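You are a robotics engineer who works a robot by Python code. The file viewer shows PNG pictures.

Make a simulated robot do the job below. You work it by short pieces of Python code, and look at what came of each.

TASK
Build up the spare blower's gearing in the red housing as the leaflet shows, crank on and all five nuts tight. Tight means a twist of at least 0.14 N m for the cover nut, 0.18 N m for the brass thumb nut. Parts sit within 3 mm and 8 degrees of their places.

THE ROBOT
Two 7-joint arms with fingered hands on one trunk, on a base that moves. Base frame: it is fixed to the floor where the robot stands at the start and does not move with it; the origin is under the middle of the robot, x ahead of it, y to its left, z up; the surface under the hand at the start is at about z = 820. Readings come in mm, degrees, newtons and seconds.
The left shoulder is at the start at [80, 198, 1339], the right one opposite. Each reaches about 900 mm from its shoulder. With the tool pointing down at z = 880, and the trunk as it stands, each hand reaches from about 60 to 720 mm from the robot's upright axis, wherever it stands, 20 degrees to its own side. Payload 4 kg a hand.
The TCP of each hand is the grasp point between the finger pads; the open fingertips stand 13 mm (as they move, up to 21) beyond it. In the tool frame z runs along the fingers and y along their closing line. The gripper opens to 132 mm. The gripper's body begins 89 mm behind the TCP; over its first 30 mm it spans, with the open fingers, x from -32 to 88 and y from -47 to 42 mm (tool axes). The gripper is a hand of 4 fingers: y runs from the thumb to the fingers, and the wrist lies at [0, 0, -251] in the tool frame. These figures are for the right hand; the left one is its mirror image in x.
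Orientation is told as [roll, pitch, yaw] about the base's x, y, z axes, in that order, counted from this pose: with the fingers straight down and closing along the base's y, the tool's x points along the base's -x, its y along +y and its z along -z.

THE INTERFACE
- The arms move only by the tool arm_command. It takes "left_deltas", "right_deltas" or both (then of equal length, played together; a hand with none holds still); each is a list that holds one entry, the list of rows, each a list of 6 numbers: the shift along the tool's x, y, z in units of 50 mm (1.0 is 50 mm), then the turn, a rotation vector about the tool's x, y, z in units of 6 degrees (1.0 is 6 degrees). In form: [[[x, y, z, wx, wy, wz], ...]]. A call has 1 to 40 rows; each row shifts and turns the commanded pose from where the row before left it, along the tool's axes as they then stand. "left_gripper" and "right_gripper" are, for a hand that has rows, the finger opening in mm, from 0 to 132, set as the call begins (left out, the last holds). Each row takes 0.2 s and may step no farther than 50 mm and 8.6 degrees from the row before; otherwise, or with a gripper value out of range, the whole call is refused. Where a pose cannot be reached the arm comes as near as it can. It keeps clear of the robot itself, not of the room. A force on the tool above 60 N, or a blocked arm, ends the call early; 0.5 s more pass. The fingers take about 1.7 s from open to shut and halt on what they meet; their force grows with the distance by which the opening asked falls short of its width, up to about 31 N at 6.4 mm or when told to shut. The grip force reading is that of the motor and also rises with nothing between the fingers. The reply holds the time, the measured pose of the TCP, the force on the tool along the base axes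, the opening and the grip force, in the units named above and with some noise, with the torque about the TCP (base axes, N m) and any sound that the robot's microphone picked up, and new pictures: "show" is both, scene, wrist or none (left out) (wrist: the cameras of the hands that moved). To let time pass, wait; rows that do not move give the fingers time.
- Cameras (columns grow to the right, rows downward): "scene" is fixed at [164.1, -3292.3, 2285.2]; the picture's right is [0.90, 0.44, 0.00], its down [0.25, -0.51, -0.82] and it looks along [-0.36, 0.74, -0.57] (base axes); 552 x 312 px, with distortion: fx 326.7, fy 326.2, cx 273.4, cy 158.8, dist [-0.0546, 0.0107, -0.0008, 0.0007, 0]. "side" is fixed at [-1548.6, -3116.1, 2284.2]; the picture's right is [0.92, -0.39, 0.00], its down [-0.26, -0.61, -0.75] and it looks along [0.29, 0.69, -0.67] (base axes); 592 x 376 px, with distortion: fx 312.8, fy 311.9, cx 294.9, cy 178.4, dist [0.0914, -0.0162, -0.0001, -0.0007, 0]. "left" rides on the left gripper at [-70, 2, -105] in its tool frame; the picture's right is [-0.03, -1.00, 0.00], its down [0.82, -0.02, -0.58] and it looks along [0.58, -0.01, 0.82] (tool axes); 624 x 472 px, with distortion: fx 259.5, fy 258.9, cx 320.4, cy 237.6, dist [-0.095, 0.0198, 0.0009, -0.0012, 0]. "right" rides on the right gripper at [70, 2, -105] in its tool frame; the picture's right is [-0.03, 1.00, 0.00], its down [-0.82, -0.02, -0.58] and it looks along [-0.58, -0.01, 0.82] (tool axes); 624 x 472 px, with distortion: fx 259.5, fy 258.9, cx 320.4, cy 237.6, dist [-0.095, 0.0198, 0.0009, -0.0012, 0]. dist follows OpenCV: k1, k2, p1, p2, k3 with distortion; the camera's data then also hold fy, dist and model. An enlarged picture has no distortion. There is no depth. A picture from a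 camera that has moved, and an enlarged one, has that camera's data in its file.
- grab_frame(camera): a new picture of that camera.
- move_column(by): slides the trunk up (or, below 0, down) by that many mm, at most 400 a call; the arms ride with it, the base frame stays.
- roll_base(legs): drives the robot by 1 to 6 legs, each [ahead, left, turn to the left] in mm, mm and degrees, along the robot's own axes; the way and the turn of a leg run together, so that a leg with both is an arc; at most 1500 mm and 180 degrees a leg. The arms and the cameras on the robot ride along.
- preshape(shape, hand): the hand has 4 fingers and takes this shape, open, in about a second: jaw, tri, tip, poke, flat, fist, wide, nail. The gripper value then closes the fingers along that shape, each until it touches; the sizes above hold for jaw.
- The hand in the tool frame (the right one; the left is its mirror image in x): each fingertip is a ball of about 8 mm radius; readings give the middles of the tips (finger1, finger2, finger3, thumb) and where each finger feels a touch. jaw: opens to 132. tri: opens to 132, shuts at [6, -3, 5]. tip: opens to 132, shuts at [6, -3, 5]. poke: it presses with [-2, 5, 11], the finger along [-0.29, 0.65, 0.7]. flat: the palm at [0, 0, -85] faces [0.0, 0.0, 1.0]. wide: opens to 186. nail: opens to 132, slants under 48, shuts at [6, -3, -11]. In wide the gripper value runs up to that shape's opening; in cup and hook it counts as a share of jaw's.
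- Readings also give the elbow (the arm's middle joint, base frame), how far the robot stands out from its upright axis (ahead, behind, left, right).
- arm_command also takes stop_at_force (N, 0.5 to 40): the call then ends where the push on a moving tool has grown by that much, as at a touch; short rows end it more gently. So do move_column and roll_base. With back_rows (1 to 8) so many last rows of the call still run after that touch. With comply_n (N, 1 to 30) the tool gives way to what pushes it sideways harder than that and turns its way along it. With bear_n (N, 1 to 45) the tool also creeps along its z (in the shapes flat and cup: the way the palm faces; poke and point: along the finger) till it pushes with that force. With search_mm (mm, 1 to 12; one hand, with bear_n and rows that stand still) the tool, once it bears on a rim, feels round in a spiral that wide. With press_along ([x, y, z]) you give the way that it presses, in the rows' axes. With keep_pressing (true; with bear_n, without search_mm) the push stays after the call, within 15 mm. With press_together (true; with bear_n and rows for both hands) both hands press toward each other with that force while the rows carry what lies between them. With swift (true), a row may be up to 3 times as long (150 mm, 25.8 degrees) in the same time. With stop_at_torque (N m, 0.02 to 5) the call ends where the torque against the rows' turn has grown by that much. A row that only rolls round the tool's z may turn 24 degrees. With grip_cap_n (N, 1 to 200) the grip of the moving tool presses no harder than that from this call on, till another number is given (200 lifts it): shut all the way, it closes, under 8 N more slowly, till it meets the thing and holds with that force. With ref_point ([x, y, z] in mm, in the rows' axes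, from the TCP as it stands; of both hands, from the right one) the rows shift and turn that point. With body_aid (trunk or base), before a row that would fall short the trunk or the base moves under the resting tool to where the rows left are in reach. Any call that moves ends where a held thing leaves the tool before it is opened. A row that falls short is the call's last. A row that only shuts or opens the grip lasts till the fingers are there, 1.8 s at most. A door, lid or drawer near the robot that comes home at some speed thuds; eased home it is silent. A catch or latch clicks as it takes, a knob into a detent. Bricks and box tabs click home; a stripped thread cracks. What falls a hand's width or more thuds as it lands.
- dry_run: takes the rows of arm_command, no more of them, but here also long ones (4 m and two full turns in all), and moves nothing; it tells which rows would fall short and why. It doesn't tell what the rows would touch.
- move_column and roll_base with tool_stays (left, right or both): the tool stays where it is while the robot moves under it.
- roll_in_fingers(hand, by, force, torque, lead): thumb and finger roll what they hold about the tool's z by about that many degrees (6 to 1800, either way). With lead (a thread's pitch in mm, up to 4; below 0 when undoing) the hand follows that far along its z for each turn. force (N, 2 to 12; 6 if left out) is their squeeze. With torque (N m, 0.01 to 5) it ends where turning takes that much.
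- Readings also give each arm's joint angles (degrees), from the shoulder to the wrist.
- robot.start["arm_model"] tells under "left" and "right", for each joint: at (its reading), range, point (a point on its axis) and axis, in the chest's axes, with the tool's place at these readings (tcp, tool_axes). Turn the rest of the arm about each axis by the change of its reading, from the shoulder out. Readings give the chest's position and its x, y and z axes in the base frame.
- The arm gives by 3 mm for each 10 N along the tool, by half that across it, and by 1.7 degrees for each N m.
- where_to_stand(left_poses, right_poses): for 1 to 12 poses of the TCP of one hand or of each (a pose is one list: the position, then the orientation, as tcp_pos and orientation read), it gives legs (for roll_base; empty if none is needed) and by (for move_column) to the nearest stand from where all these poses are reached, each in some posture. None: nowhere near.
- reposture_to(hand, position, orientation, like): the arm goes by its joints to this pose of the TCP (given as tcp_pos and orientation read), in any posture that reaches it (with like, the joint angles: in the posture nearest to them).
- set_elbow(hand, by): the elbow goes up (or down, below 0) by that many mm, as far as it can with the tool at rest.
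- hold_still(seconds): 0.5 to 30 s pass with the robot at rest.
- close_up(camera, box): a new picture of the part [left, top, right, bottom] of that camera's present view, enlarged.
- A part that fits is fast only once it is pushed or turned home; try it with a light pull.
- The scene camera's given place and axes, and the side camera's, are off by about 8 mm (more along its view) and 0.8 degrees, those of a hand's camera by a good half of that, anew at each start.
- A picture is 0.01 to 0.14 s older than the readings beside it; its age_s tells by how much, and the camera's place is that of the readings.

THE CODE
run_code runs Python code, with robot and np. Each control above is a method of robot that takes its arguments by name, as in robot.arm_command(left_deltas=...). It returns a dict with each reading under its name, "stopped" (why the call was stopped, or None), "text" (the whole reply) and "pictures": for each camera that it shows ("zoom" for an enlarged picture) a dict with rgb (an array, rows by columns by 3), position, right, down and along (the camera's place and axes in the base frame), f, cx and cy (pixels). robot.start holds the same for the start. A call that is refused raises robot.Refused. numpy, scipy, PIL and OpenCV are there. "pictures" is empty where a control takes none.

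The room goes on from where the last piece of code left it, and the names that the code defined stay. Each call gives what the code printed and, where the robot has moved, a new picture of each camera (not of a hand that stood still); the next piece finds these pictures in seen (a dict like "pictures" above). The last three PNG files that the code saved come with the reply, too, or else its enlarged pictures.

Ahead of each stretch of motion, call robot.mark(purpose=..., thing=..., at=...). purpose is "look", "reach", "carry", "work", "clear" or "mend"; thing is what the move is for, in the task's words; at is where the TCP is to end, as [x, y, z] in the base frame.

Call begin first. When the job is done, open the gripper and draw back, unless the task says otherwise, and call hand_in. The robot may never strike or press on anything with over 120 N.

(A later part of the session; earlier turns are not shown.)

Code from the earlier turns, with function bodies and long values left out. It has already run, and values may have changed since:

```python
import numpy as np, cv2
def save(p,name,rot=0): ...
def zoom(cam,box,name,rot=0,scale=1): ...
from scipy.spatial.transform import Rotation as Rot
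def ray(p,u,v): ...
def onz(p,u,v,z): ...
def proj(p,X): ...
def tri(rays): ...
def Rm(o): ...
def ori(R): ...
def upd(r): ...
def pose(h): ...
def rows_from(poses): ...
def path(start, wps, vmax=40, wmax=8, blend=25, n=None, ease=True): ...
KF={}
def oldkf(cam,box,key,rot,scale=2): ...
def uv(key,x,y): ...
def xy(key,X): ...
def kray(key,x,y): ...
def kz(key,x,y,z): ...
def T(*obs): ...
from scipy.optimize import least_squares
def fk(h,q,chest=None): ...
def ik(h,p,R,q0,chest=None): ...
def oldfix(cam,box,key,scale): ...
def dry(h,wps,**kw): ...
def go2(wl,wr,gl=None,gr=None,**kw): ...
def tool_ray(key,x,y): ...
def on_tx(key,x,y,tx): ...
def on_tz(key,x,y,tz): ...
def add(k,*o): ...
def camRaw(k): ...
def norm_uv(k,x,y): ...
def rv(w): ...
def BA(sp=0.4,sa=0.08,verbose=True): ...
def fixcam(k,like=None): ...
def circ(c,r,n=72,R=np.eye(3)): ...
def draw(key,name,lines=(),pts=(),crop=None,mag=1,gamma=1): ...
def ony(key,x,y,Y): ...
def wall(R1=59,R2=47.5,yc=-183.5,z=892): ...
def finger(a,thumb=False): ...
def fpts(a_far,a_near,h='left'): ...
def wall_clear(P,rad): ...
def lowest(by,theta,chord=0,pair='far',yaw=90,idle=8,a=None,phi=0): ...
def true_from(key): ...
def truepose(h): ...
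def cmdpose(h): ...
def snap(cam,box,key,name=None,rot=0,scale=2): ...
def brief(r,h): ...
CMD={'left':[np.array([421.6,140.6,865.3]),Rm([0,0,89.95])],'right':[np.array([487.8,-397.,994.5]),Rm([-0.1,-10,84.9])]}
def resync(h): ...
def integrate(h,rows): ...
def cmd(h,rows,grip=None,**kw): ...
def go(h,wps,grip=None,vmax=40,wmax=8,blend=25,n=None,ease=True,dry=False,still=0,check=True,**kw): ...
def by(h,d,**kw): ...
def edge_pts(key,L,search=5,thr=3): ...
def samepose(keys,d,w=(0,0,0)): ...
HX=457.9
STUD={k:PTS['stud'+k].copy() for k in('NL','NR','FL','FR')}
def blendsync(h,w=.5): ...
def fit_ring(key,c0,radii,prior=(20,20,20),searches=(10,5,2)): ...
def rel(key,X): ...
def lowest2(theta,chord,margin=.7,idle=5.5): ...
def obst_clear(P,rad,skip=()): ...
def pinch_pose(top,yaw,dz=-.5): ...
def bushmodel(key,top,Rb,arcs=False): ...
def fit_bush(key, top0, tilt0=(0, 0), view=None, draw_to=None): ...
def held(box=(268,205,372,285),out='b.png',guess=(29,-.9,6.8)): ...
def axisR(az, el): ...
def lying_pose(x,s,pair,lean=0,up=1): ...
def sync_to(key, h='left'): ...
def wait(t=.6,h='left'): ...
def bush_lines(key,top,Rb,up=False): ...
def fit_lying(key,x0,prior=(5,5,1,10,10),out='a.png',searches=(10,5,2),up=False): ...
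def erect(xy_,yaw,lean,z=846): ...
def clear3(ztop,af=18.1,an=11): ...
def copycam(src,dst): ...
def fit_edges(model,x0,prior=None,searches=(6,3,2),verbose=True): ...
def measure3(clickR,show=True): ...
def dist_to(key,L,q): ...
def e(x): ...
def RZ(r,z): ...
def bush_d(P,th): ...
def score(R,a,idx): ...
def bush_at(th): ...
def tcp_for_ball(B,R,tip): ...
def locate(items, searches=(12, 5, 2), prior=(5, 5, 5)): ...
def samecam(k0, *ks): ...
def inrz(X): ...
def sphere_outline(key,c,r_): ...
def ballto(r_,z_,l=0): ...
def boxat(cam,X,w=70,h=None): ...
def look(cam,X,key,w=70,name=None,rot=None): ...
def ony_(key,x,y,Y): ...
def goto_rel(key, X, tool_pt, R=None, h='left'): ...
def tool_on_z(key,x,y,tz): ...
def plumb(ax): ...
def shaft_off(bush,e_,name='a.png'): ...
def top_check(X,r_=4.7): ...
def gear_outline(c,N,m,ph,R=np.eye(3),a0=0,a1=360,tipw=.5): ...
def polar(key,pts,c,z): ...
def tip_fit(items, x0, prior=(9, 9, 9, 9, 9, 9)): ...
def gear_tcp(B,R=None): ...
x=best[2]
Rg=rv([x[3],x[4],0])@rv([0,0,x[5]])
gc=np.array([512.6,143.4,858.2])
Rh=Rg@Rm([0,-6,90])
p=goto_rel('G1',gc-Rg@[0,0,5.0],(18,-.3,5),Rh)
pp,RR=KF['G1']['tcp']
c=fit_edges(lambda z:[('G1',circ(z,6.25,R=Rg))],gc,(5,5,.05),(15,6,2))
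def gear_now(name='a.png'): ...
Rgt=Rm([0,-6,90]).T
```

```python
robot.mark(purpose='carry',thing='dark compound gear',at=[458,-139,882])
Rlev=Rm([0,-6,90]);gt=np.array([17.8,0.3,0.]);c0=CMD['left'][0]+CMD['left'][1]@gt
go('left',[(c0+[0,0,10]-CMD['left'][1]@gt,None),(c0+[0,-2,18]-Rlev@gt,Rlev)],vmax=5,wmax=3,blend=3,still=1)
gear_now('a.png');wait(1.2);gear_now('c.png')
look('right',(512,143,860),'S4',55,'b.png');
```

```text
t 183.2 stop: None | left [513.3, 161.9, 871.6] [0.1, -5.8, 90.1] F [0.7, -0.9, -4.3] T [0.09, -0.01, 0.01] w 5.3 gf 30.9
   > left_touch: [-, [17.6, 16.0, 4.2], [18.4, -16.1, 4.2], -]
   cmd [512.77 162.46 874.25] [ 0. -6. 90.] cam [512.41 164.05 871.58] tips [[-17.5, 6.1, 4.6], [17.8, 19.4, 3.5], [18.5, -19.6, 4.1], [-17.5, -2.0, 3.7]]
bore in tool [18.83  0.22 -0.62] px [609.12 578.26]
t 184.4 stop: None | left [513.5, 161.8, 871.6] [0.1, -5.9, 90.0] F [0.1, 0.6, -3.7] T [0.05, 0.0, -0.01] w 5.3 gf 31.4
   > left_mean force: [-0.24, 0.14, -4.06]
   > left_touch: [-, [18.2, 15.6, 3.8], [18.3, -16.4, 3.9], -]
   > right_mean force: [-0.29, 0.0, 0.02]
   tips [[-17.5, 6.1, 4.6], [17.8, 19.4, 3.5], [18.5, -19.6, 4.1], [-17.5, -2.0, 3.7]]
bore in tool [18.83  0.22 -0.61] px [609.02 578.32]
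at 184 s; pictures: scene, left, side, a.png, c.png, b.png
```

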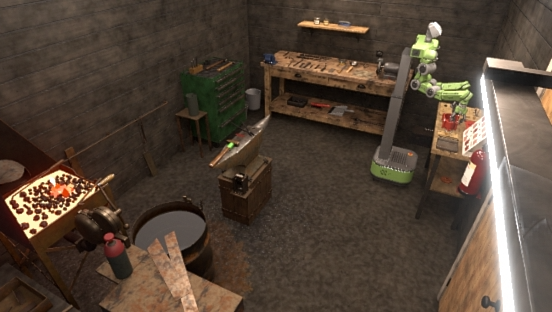

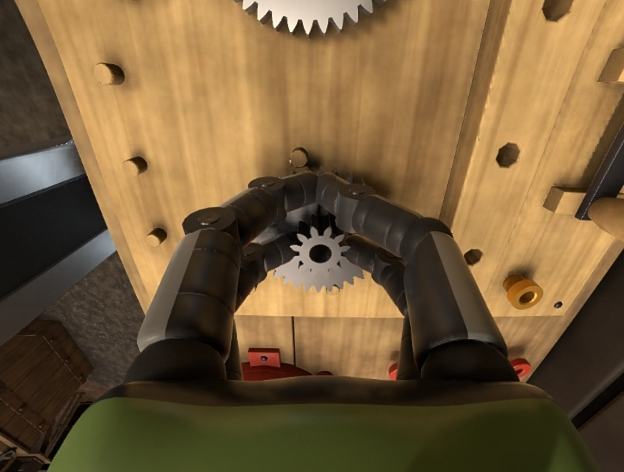

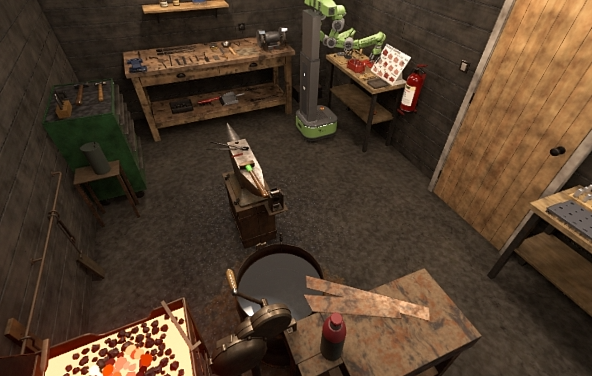

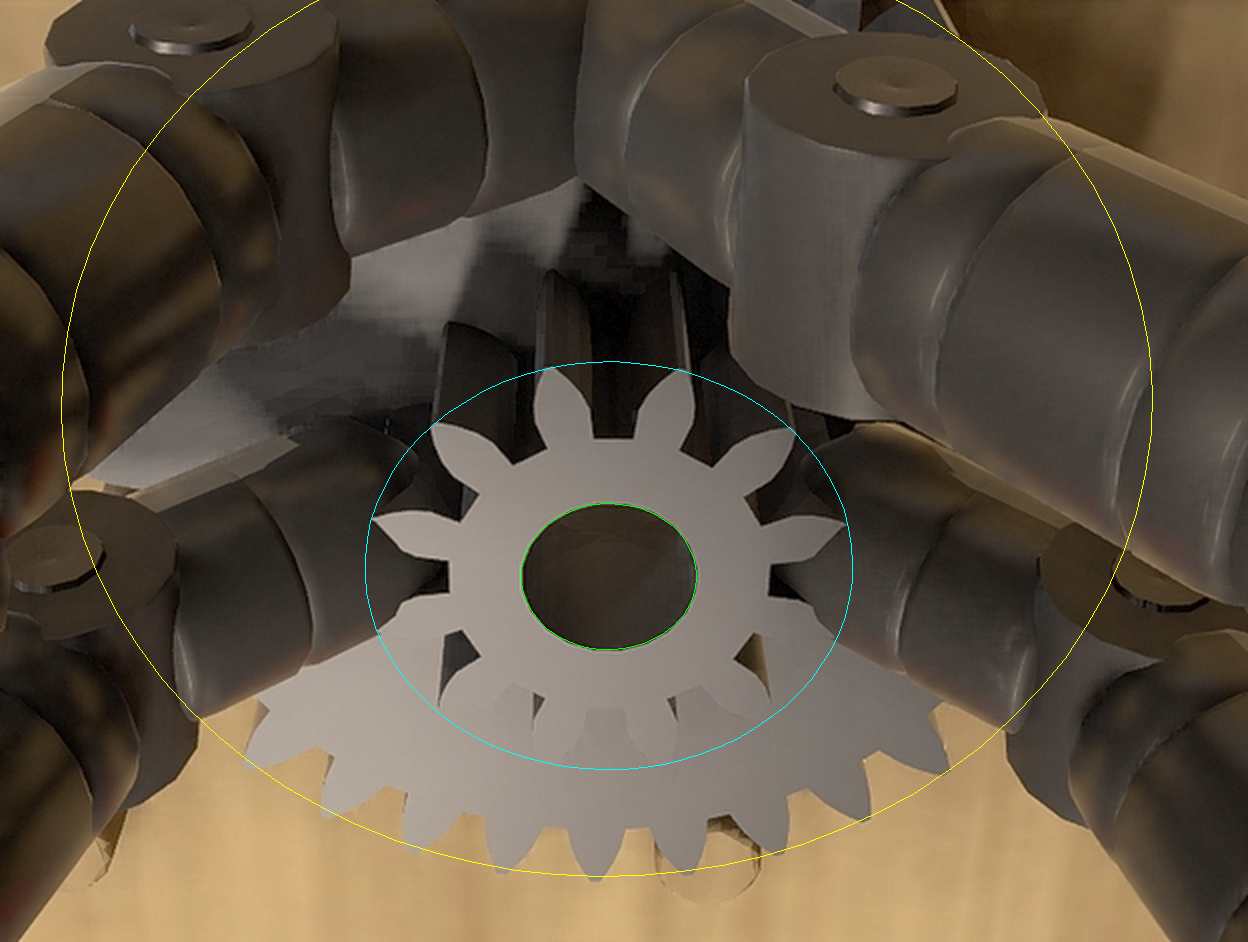

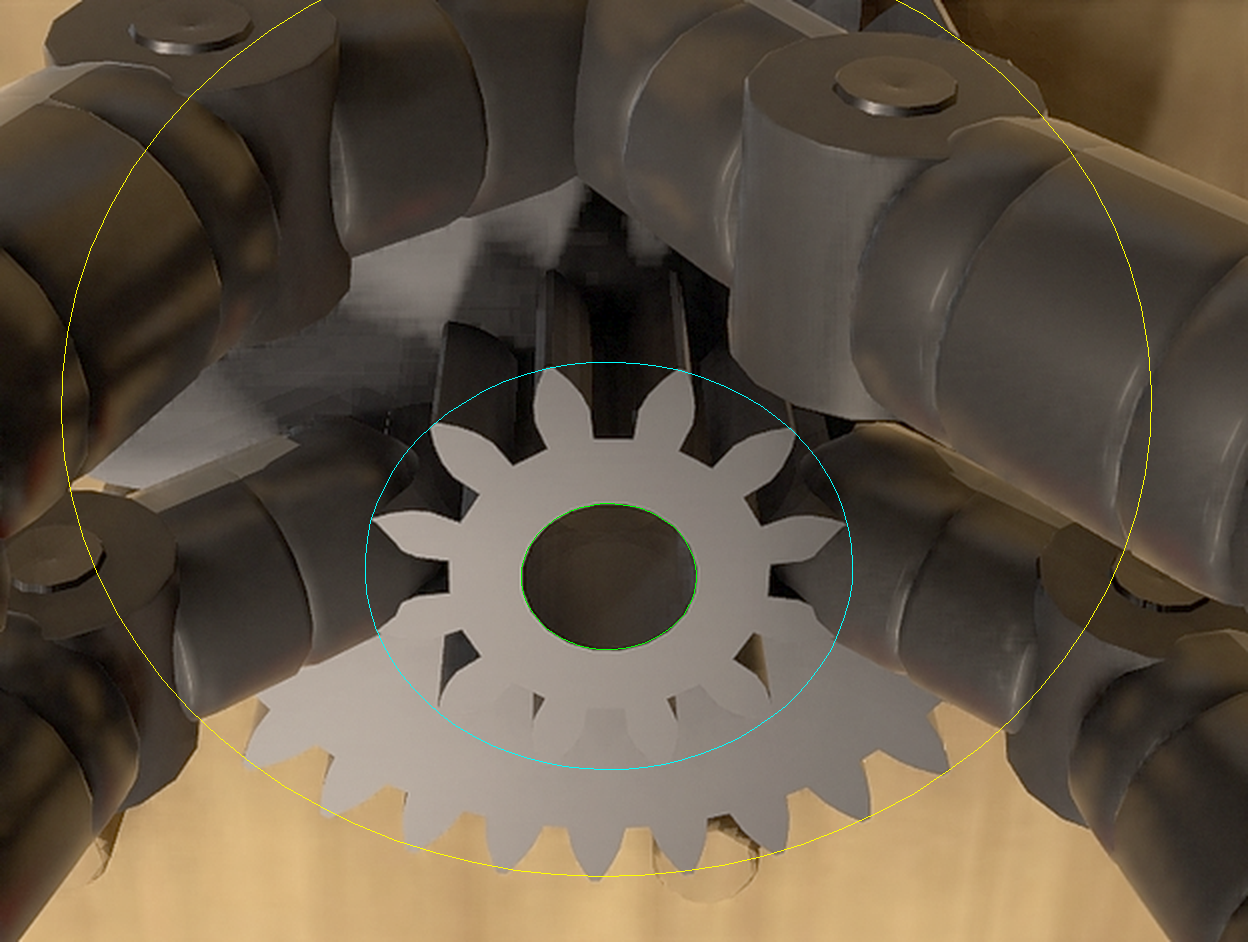

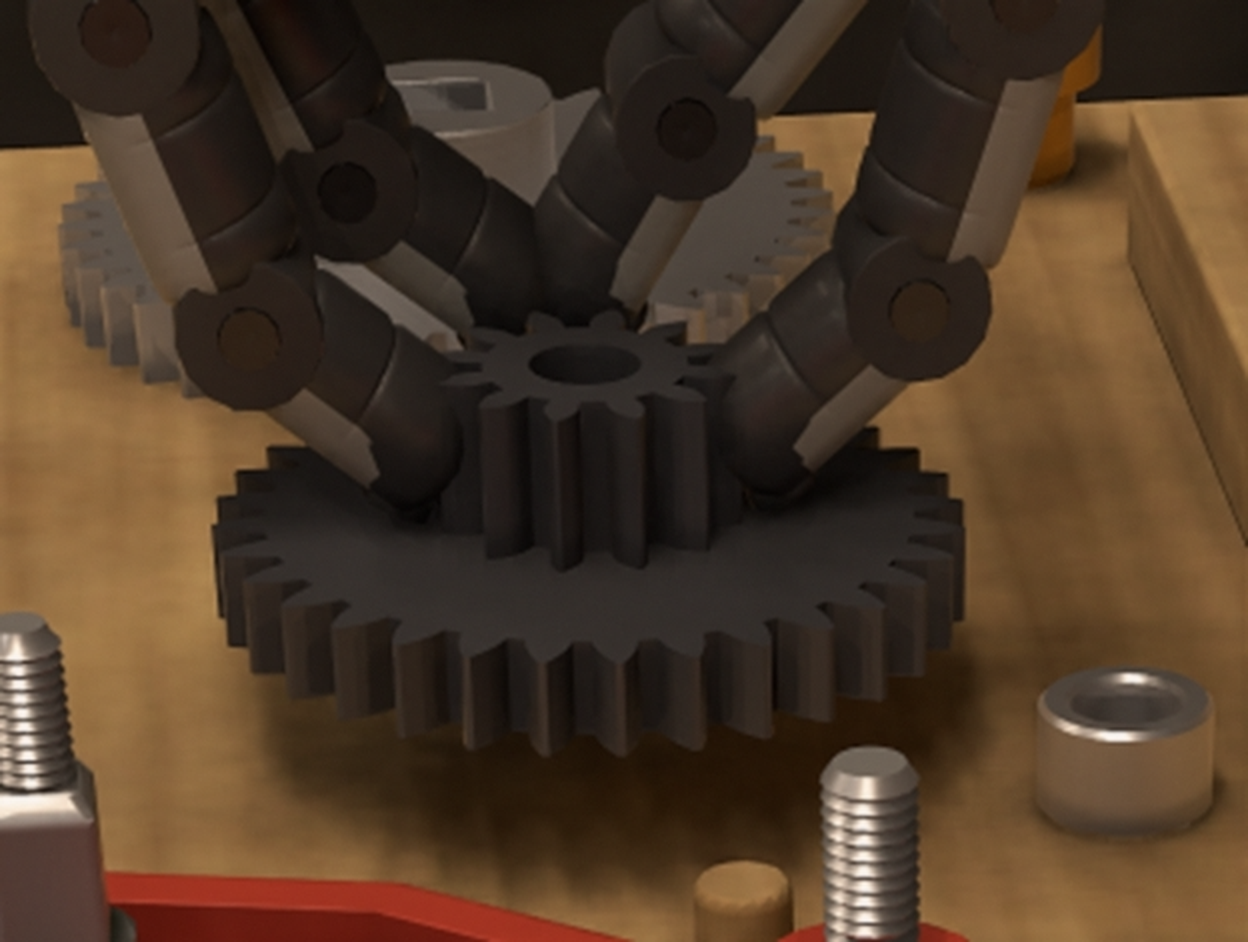

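```python
snap('left',[250,180,394,300],'G1');pp,RR=KF['G1']['tcp']
PIN=[(550,369),(682,370),(432,424),(794,429),(372,519),(845,524),(440,708),(771,709)]
DISC=[(246,762),(327,814),(412,849),(502,873),(596,882),(688,876),(779,855),(866,820),(949,772)]
x=tip_fit([('G1',PIN,17.4,12,15,0),('G1',DISC,42.3,32,0,-15.8)],np.r_[pp+RR@[18.5,0.2,-1],0,0,0])
Rg=rv([x[3],x[4],0])@rv([0,0,x[5]]);gt=RR.T@(x[:3]-pp);Rgt=RR.T@Rg;print('in tool',gt,'hand for level gear',ori(Rgt.T))
draw('S4','b.png',[circ(x[:3],17.4,R=Rg),circ(x[:3]-Rg@[0,0,15.8],42.3,R=Rg),circ(x[:3]-Rg@[0,0,25.6],42.3,R=Rg)],gamma=.6)
def soft(h,wps,vmax=10,acc=2.5,still=0,blend=20,grip=None,wmax=2.5,**kw):
    # like go(), but the speed ramps up and down by acc mm per row
    P=path(CMD[h],wps,vmax,wmax,blend,n=400,ease=False)
    Ltot=sum(max(np.linalg.norm(b[0]-a[0]),np.degrees(Rot.from_matrix(a[1].T@b[1]).magnitude())*vmax/wmax) for a,b in zip(P[:-1],P[1:]))
    for n in range(1,200):
        v=np.minimum(vmax,acc*np.minimum(np.arange(1,n+1),np.arange(n,0,-1)))
        if v.sum()>=Ltot: break
    s=np.r_[0,np.cumsum(v)]/v.sum()*400;Q=[]
    for f in s:
        i=min(int(f),399);a=f-i;Q.append((P[i][0]*(1-a)+P[i+1][0]*a,P[i][1]@Rot.from_rotvec(a*Rot.from_matrix(P[i][1].T@P[i+1][1]).as_rotvec()).as_matrix()))
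    rows=rows_from(Q)+[[0.]*6]*still
    assert len(rows)<=40,len(rows)
    r=robot.dry_run(**{h+'_deltas':[rows]})
    if 'would fall short' in r['text']: print(r['text']);raise RuntimeError('would fall short')
    return cmd(h,rows,grip,**kw)
soft('left',[(CMD['left'][0]+[-3,-12,32],None)],vmax=10)
gear_now('a.png')
```

```text
fit [512.45 145.09 869.92  -0.63   0.31  -0.05] rms px 2.3
in tool [18.93  0.2  -0.29] hand for level gear [-0.26 -6.67 90.3 ]
t 186.3 stop: None | left [508.5, 150.6, 905.6] [0.1, -5.9, 90.0] F [0.0, 0.2, -5.2] T [0.09, -0.04, 0.0] w 5.3 gf 31.0
   > left_touch: [-, [18.1, 15.9, 4.3], [18.3, -16.4, 3.9], -]
   cmd [509.77 150.46 906.25] [ 0. -6. 90.] cam [509.14 150.09 904.96] tips [[-17.5, 6.1, 4.6], [17.8, 19.4, 3.5], [18.5, -19.6, 4.1], [-17.5, -2.0, 3.7]]
bore in tool [18.83  0.23 -0.6 ] px [608.98 578.12]
at 186 s; pictures: scene, left, side, b.png, a.png
```

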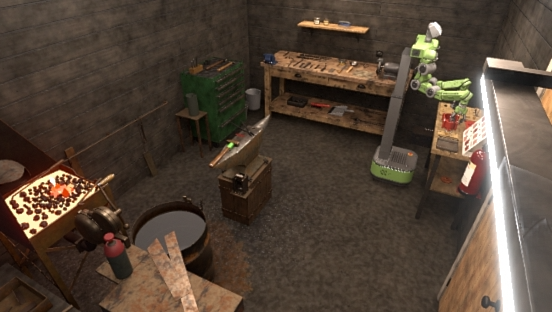

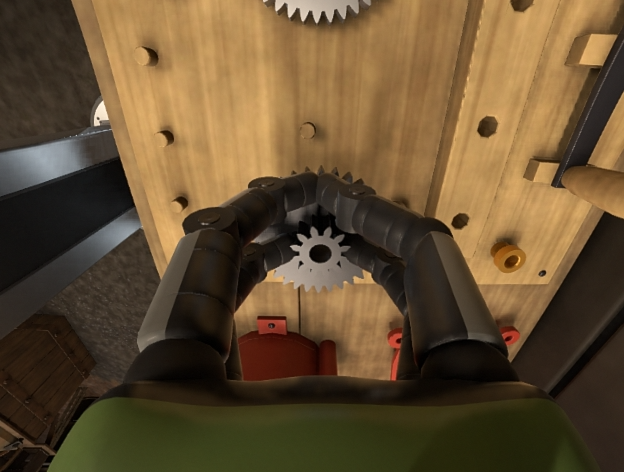

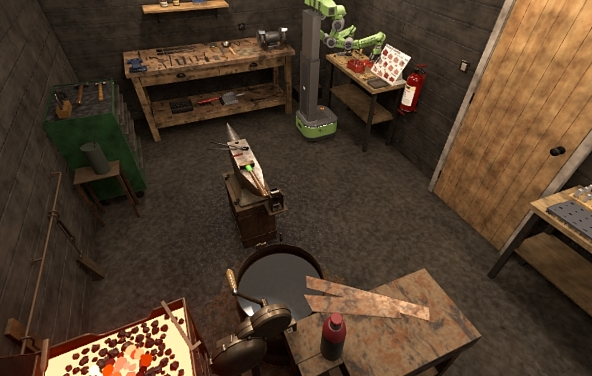

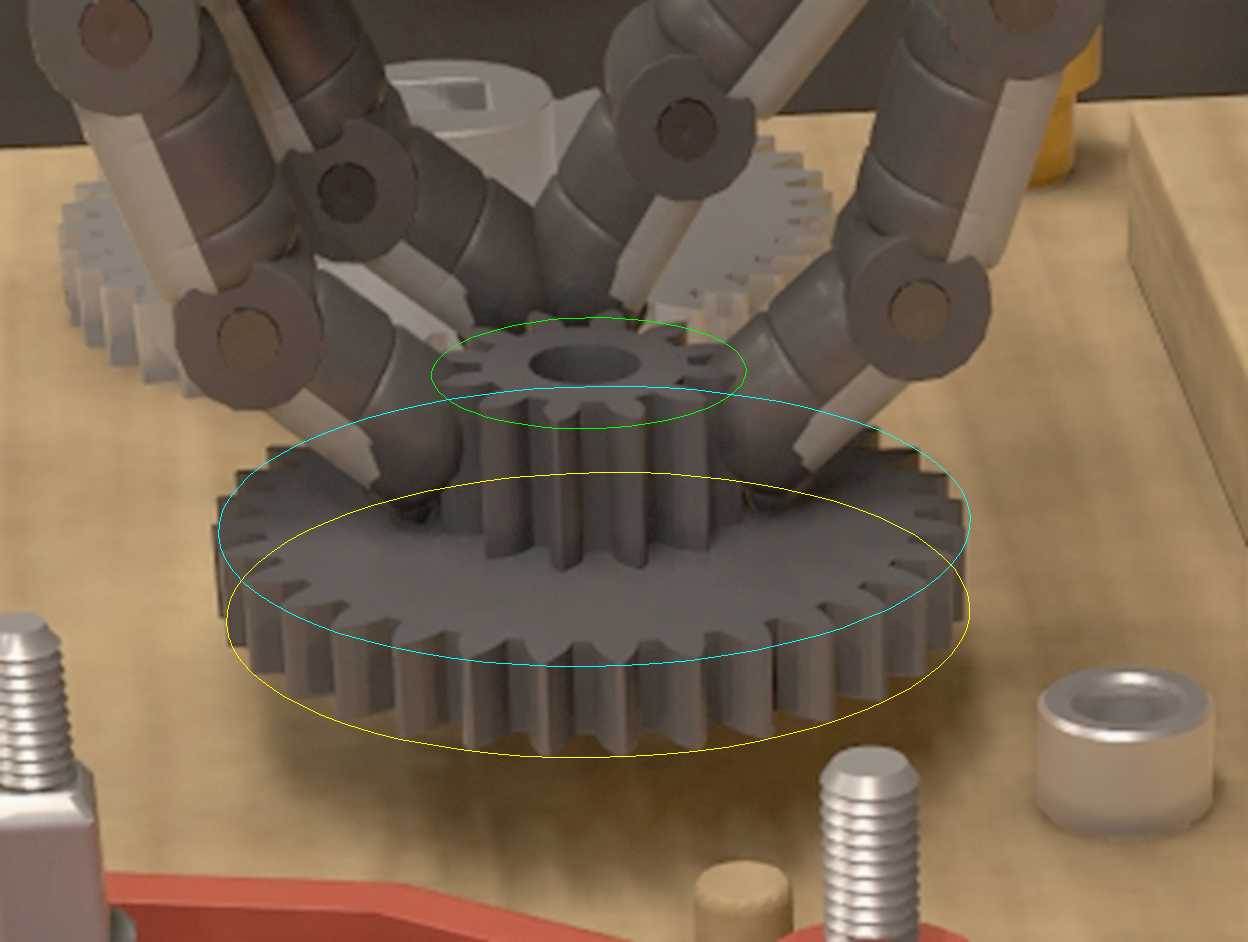

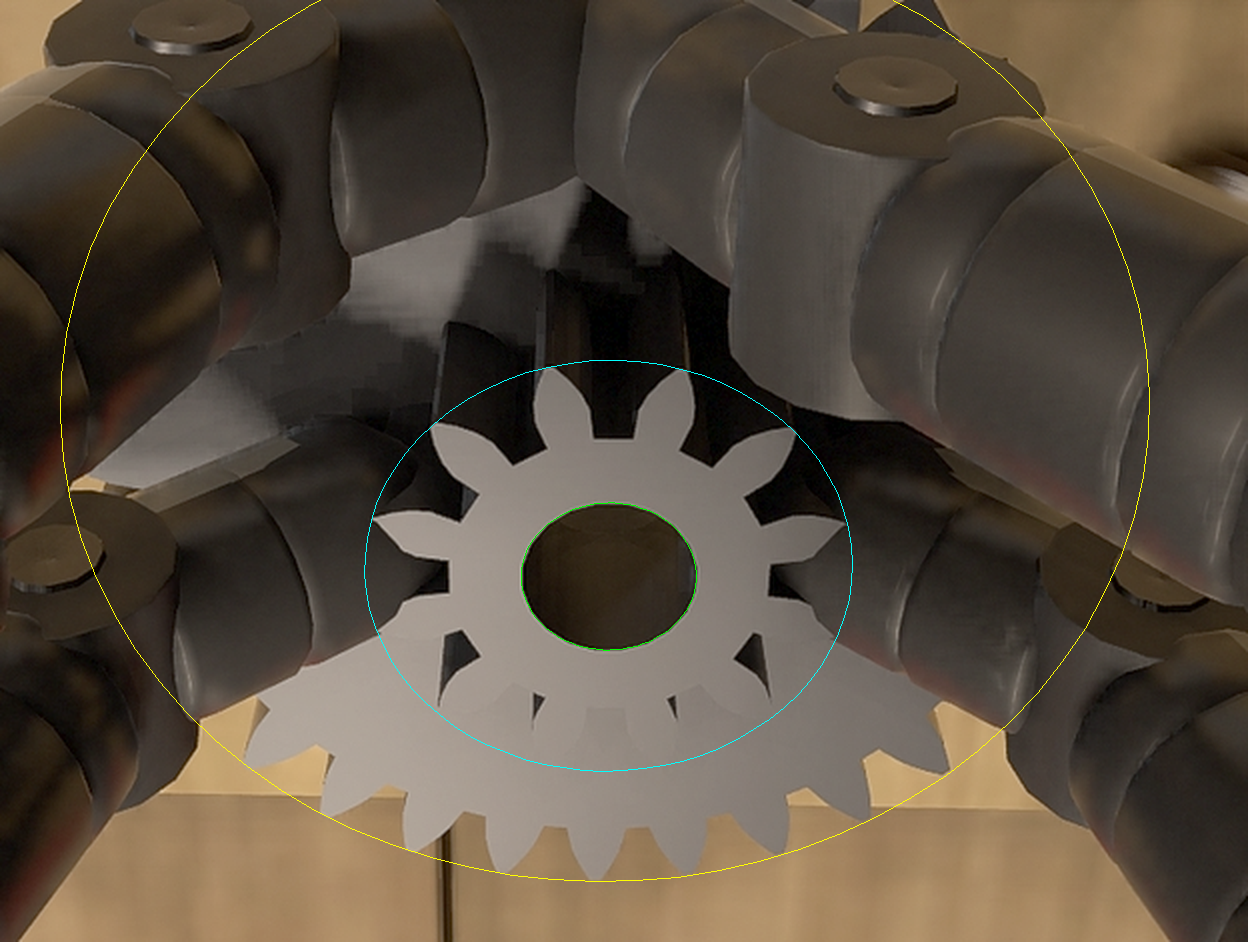

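```python
gt=np.array([18.1,0.2,-1.3]);Rgear=Rm([-0.2,-6.5,90.3]);Rgt=Rgear.T;gb=gt+Rgt@[0,0,-25.6]
soft('left',[(gear_tcp((492,50,932)),Rgear),(gear_tcp((474,-32,947)),None)],vmax=12,acc=3,still=1)
gear_now('b.png')
look('left',(HX,-185,890),'H1',100,'a.png');
```

```text
t 190.4 stop: None | left [472.4, -14.8, 971.1] [0.1, -6.4, 90.5] F [0.3, -0.4, -3.9] T [0.06, 0.01, -0.03] w 5.3 gf 31.2
   > left_touch: [-, [18.4, 15.3, 3.5], [17.9, -15.9, 3.8], -]
   cmd [474.11 -13.87 973.36] [-0.2 -6.5 90.3] cam [473.42 -12.7  972.25] tips [[-17.5, 6.1, 4.6], [17.8, 19.4, 3.5], [18.5, -19.6, 4.1], [-17.5, -2.0, 3.7]]
bore in tool [18.76  0.19 -0.6 ] px [609.56 577.6 ]
at 190 s; pictures: scene, left, side, b.png, a.png
```

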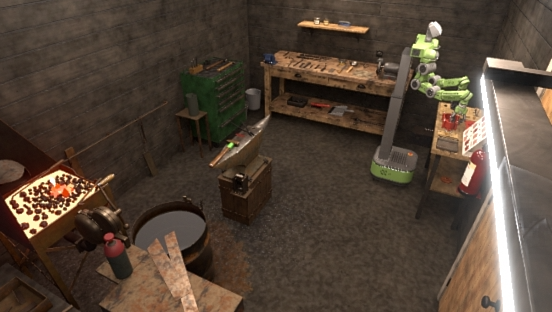

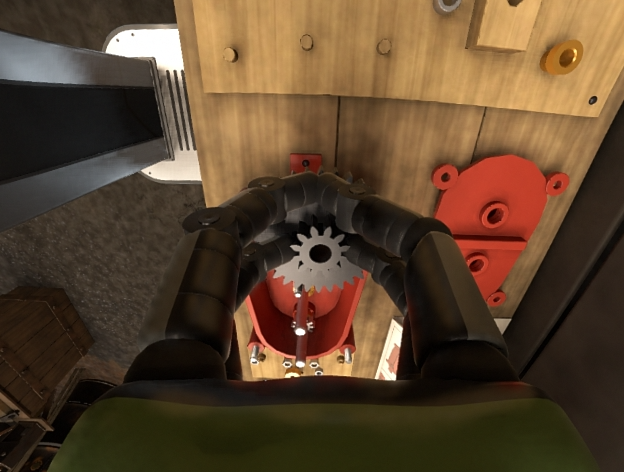

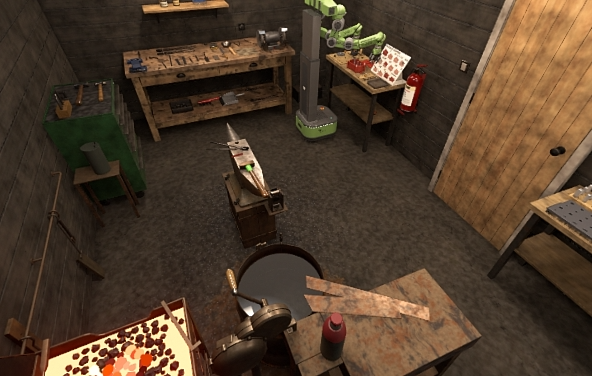

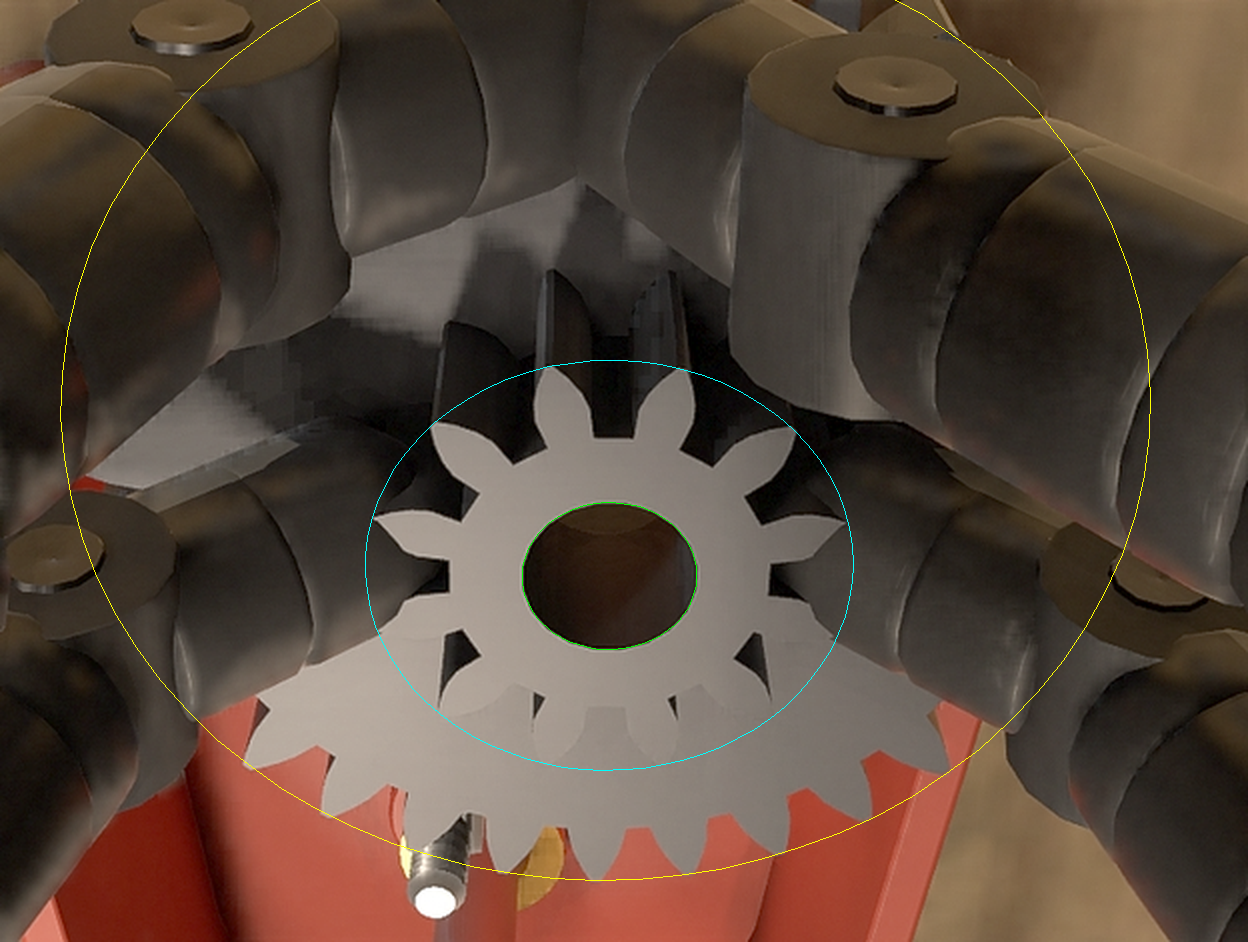

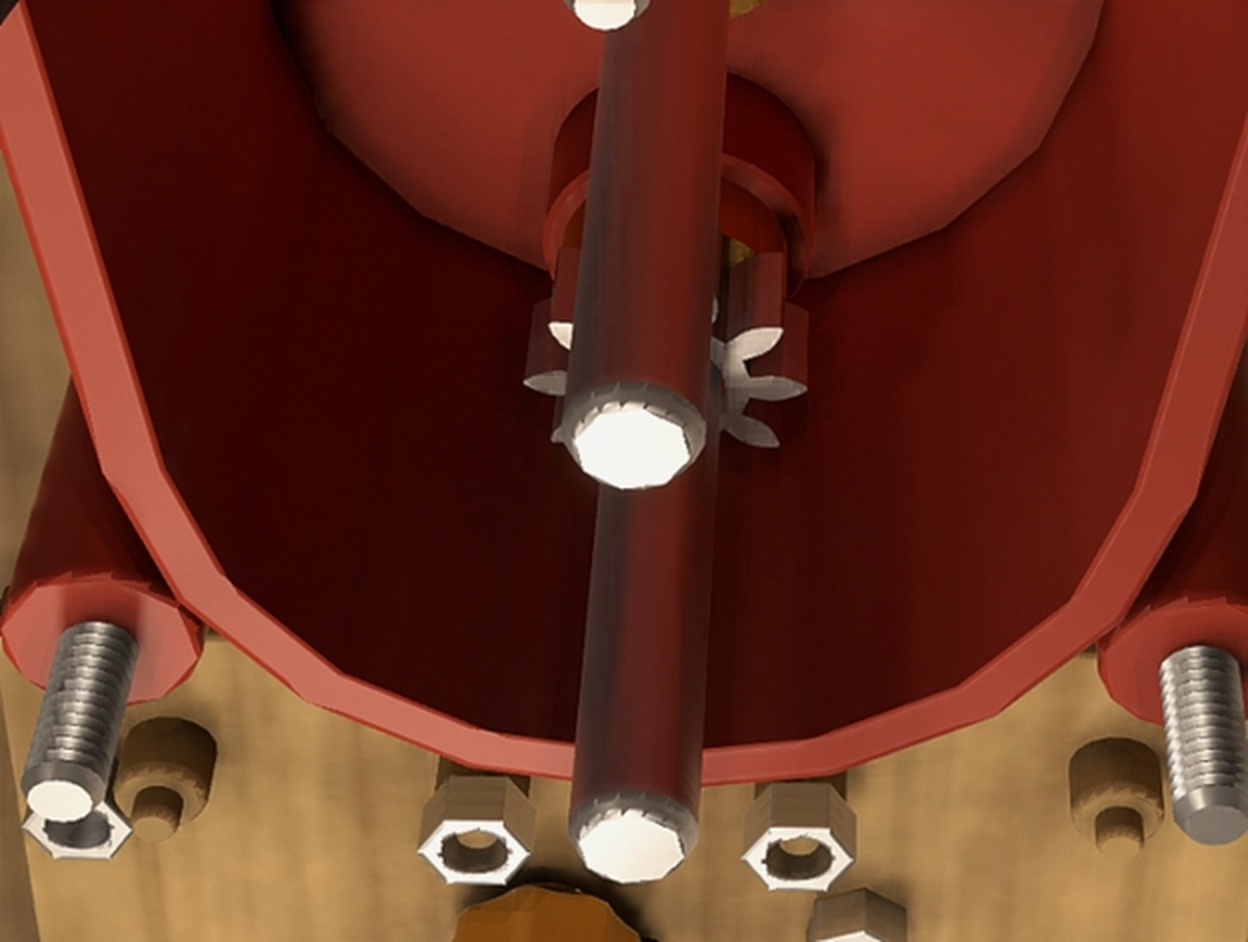

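```python
print(T(('H1',1218,822),('S6',1167,757)),STUD['FR'])
oL=STUD['FR']-kz('H1',1218,822,909.5);oL2=STUD['NR']-kz('H1',58,800,909.5);oR=STUD['FR']-kz('S6',1167,757,909.5);oR2=STUD['FL']-kz('S6',1093,104,909.5);print(oL,oL2,oR,oR2)
def Toff(*obs): return tri([(kray(k,x,y)[0]+o,kray(k,x,y)[1]) for k,x,y,o in obs])
oLm=(oL+oL2)/2;oRm=(oR+oR2)/2
S2=Toff(('H1',634,445,oLm),('S6',630,436,oRm));S3=Toff(('H1',631,846,oLm),('S6',632,686,oRm));S1=Toff(('G1',435,902,oLm),('S6',607,27,oRm));print(S1,S2,S3)
a_,b_=kz('H1',523,382,866),kz('H1',808,390,866);print('pinion',(a_+b_)/2+oLm,np.linalg.norm(b_-a_),np.degrees(np.arctan2(*(b_-a_)[[1,0]])))
a_,b_=kz('H1',548,325,866),kz('H1',783,329,866);print('pinion',(a_+b_)/2+oLm,np.linalg.norm(b_-a_),np.degrees(np.arctan2(*(b_-a_)[[1,0]])))
pp,RR=KF['H1']['tcp'];print('gear bottom',pp+RR@gb+oLm,'cmd',CMD['left'][0]+CMD['left'][1]@gb)
```

```text
(array([ 512.51, -217.77,  909.48]), [0.35, 0.35]) [ 511.74 -216.17  909.51]
[-1.12  1.67  0.01] [ 0.53  0.81 -0.11] [-0.41  1.74  0.01] [-0.33  1.1  -0.34]
(array([457.89, -91.43, 937.01]), [0.12, 0.12]) (array([ 458.2 , -157.11,  917.14]), [0.01, 0.01]) (array([ 457.93, -209.44,  917.5 ]), [0.29, 0.29])
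pinion [ 458.15 -208.42  865.95] 29.97757653722735 -0.922202692597261
pinion [ 458.14 -199.65  865.95] 24.384298082083625 0.01965674700782287
gear bottom [473.04 -29.54 945.8 ] cmd [474. -32. 947.]
at 190 s; pictures: none, as the robot has not moved
```

```python
soft('left',[(gear_tcp((459,-156,948)),None),(gear_tcp((458.6,-158,924)),None)],vmax=12,acc=3,blend=8,still=2)
gear_now('c.png')
look('right',(HX,-158,925),'S4',100,'b.png')
r=robot.grab_frame(camera='left');snap('left',[200,0,440,330],'H2','a.png');
```

```text
t 194.1 stop: None | left [458.7, -140.3, 950.0] [-0.4, -6.5, 90.4] F [0.0, 0.2, -3.5] T [0.08, -0.02, 0.03] w 5.3 gf 31.3
   > left_mean force: [0.14, 0.18, -3.64]
   > left_touch: [-, [18.6, 15.9, 4.5], [18.1, -16.0, 4.3], -]
   > right_mean force: [-0.15, -0.35, 0.16]
   cmd [ 458.71 -139.87  950.36] [-0.2 -6.5 90.3] cam [ 458.34 -138.56  949.94] tips [[-17.5, 6.1, 4.6], [17.8, 19.4, 3.5], [18.5, -19.6, 4.1], [-17.5, -2.0, 3.7]]
bore in tool [18.76  0.16 -0.61] px [609.8  577.42]
at 194 s; pictures: scene, left, side, c.png, b.png, a.png
```

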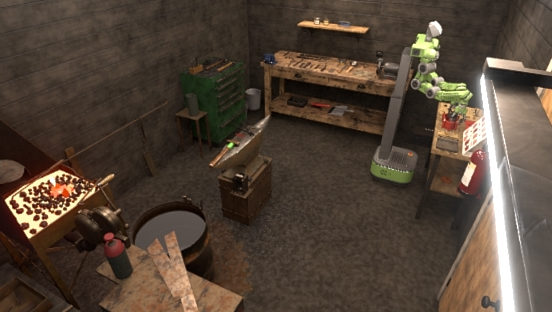

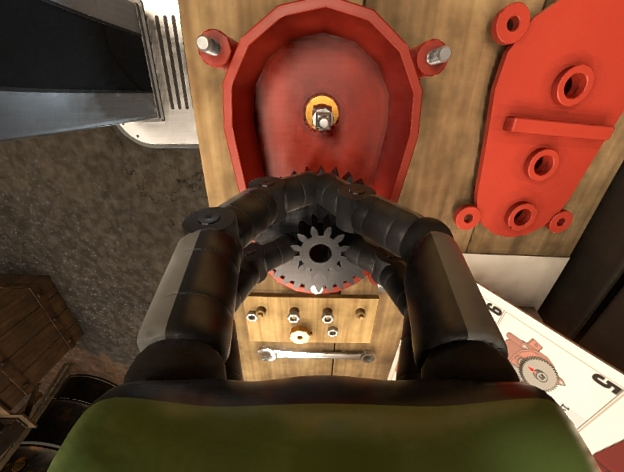

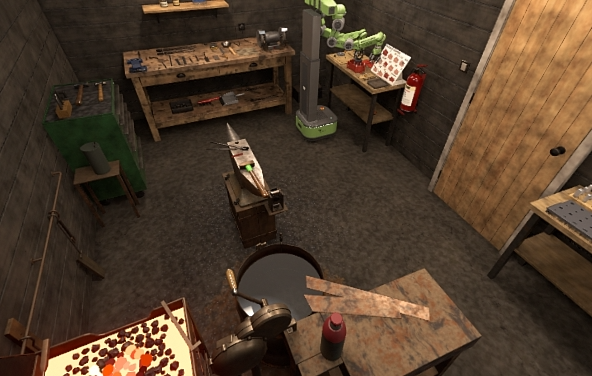

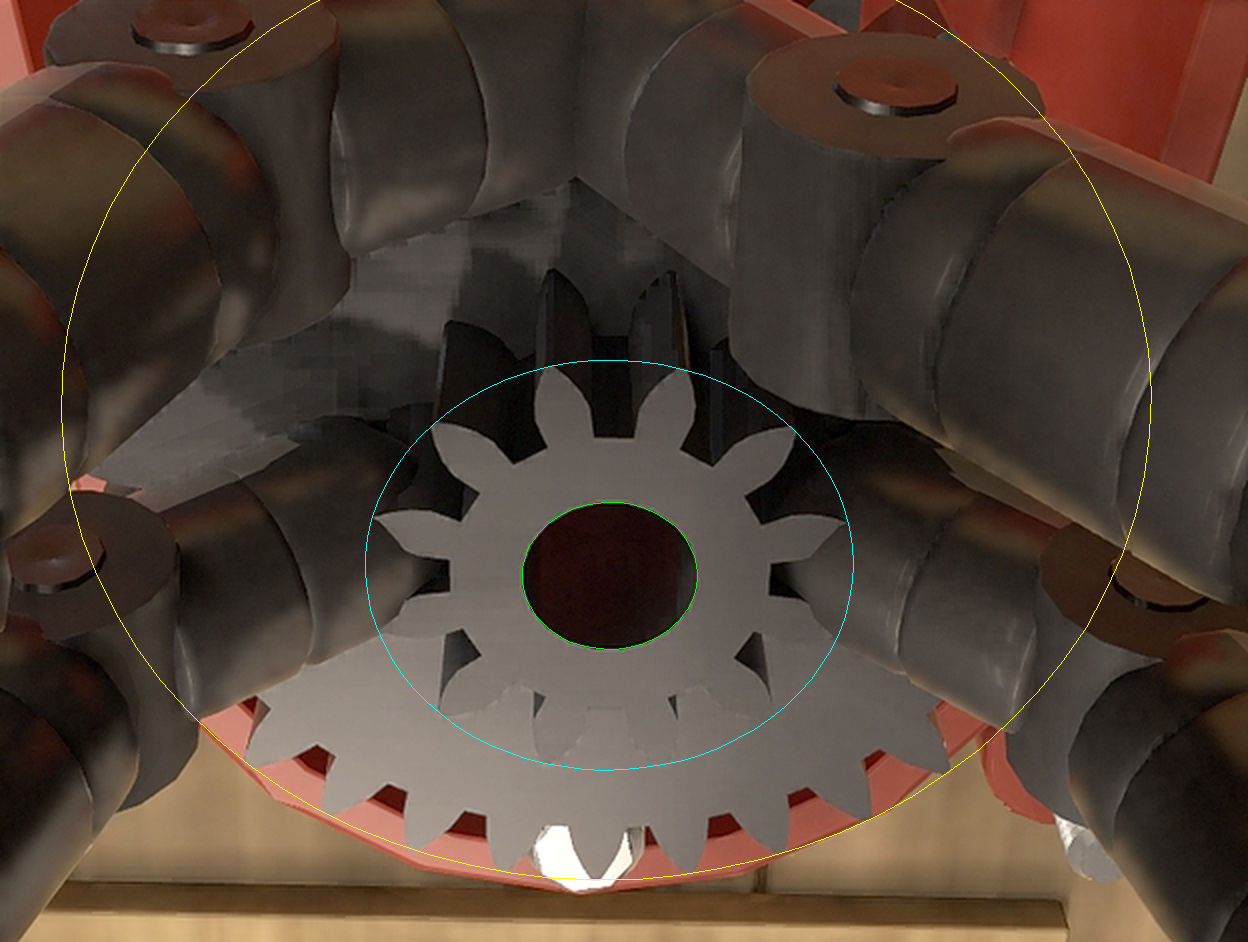

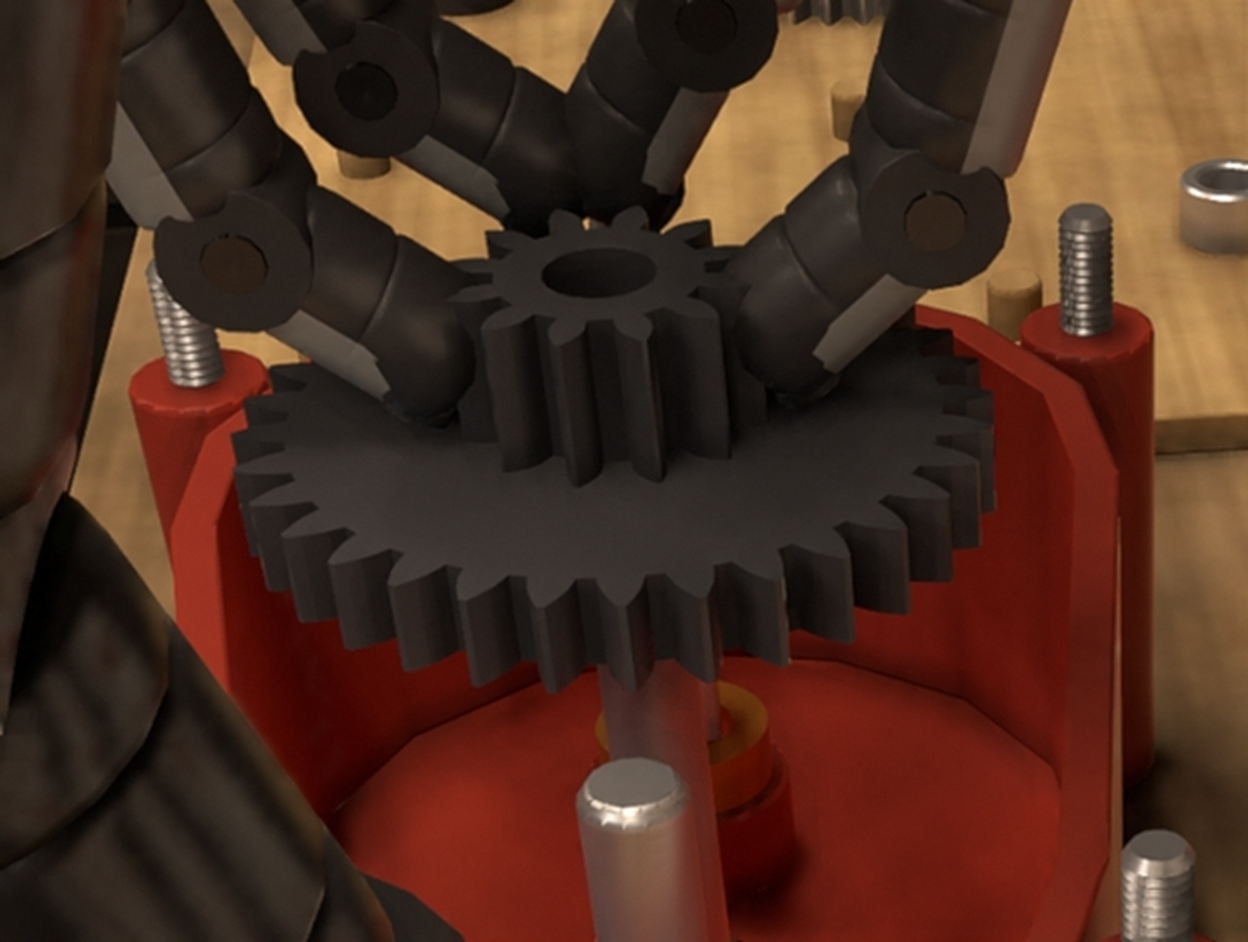

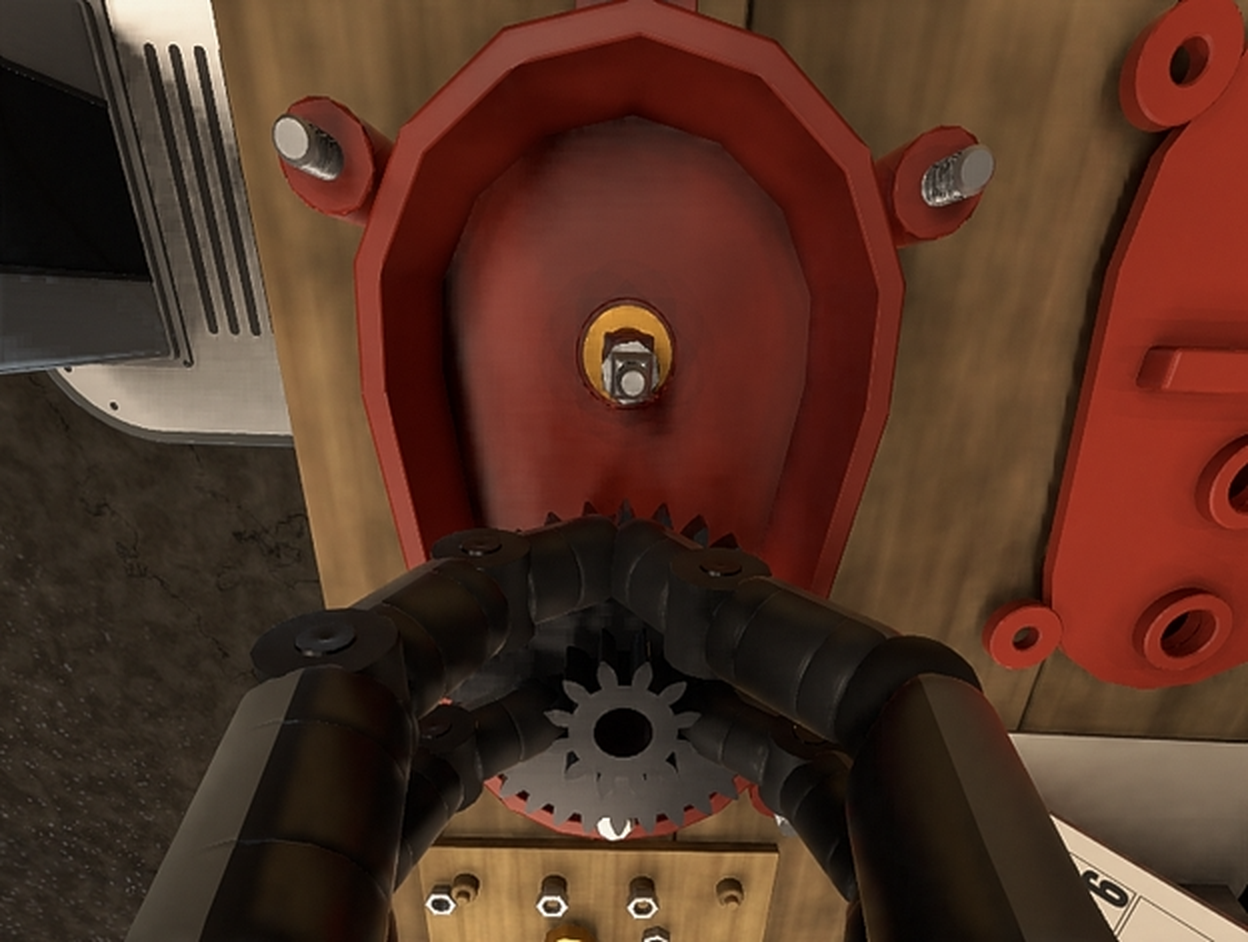

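```python
def cam_off(obs,prior=(3,3,1.5)):
    # shift to add to the camera so that its rays meet the known points
    def e(o):
        out=[]
        for k,x,y,X in obs: p,d=kray(k,x,y);v=np.array(X)-p-o;out+=list((v-d*(v@d))/.25)
        return np.r_[out,o/np.array(prior)]
    s=least_squares(e,np.zeros(3));print('   off',s.x,'res',np.abs(s.fun[:-3]).max()*.25);return s.x
oL=cam_off([('H2',632,383,S1[0]),('G1',583,854,S3[0]),('H2',289,137,STUD['NL']),('H2',976,167,STUD['FL'])])
oL=cam_off([('H2',632,383,S1[0]),('G1',583,854,S3[0])])
oR=cam_off([('S4',633,780,S3[0]),('S4',1157,851,STUD['FR']),('S4',1085,212,STUD['FL'])])
G=Toff(('G1',609.8,577.4,oL),('S4',598,271,oR));print(G,'minus shaft top',G[0]-S2[0])
pp,RR=KF['G1']['tcp'];print('by tool pose',pp+RR@gt+oL-S2[0])
Gc=G[0]-oR
draw('S4','b.png',[circ(Gc,17.4),circ(Gc-[0,0,15.8],42.3),circ(Gc-[0,0,25.6],42.3),circ(S2[0]-oR,4.7),circ(Gc-[0,0,25.6],6.25)],gamma=.6)
```

```text
off [-0.11 -1.14 -1.08] res 0.5437659056881241
   off [ 0.03 -0.53 -0.62] res 0.15088141127430177
   off [ 0.34  2.84 -1.35] res 0.4539366802193001
(array([ 458.32, -157.55,  948.13]), [0.07, 0.07]) minus shaft top [ 0.12 -0.44 30.99]
by tool pose [ 0.15 -0.12 31.37]
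at 194 s; pictures: b.png
```

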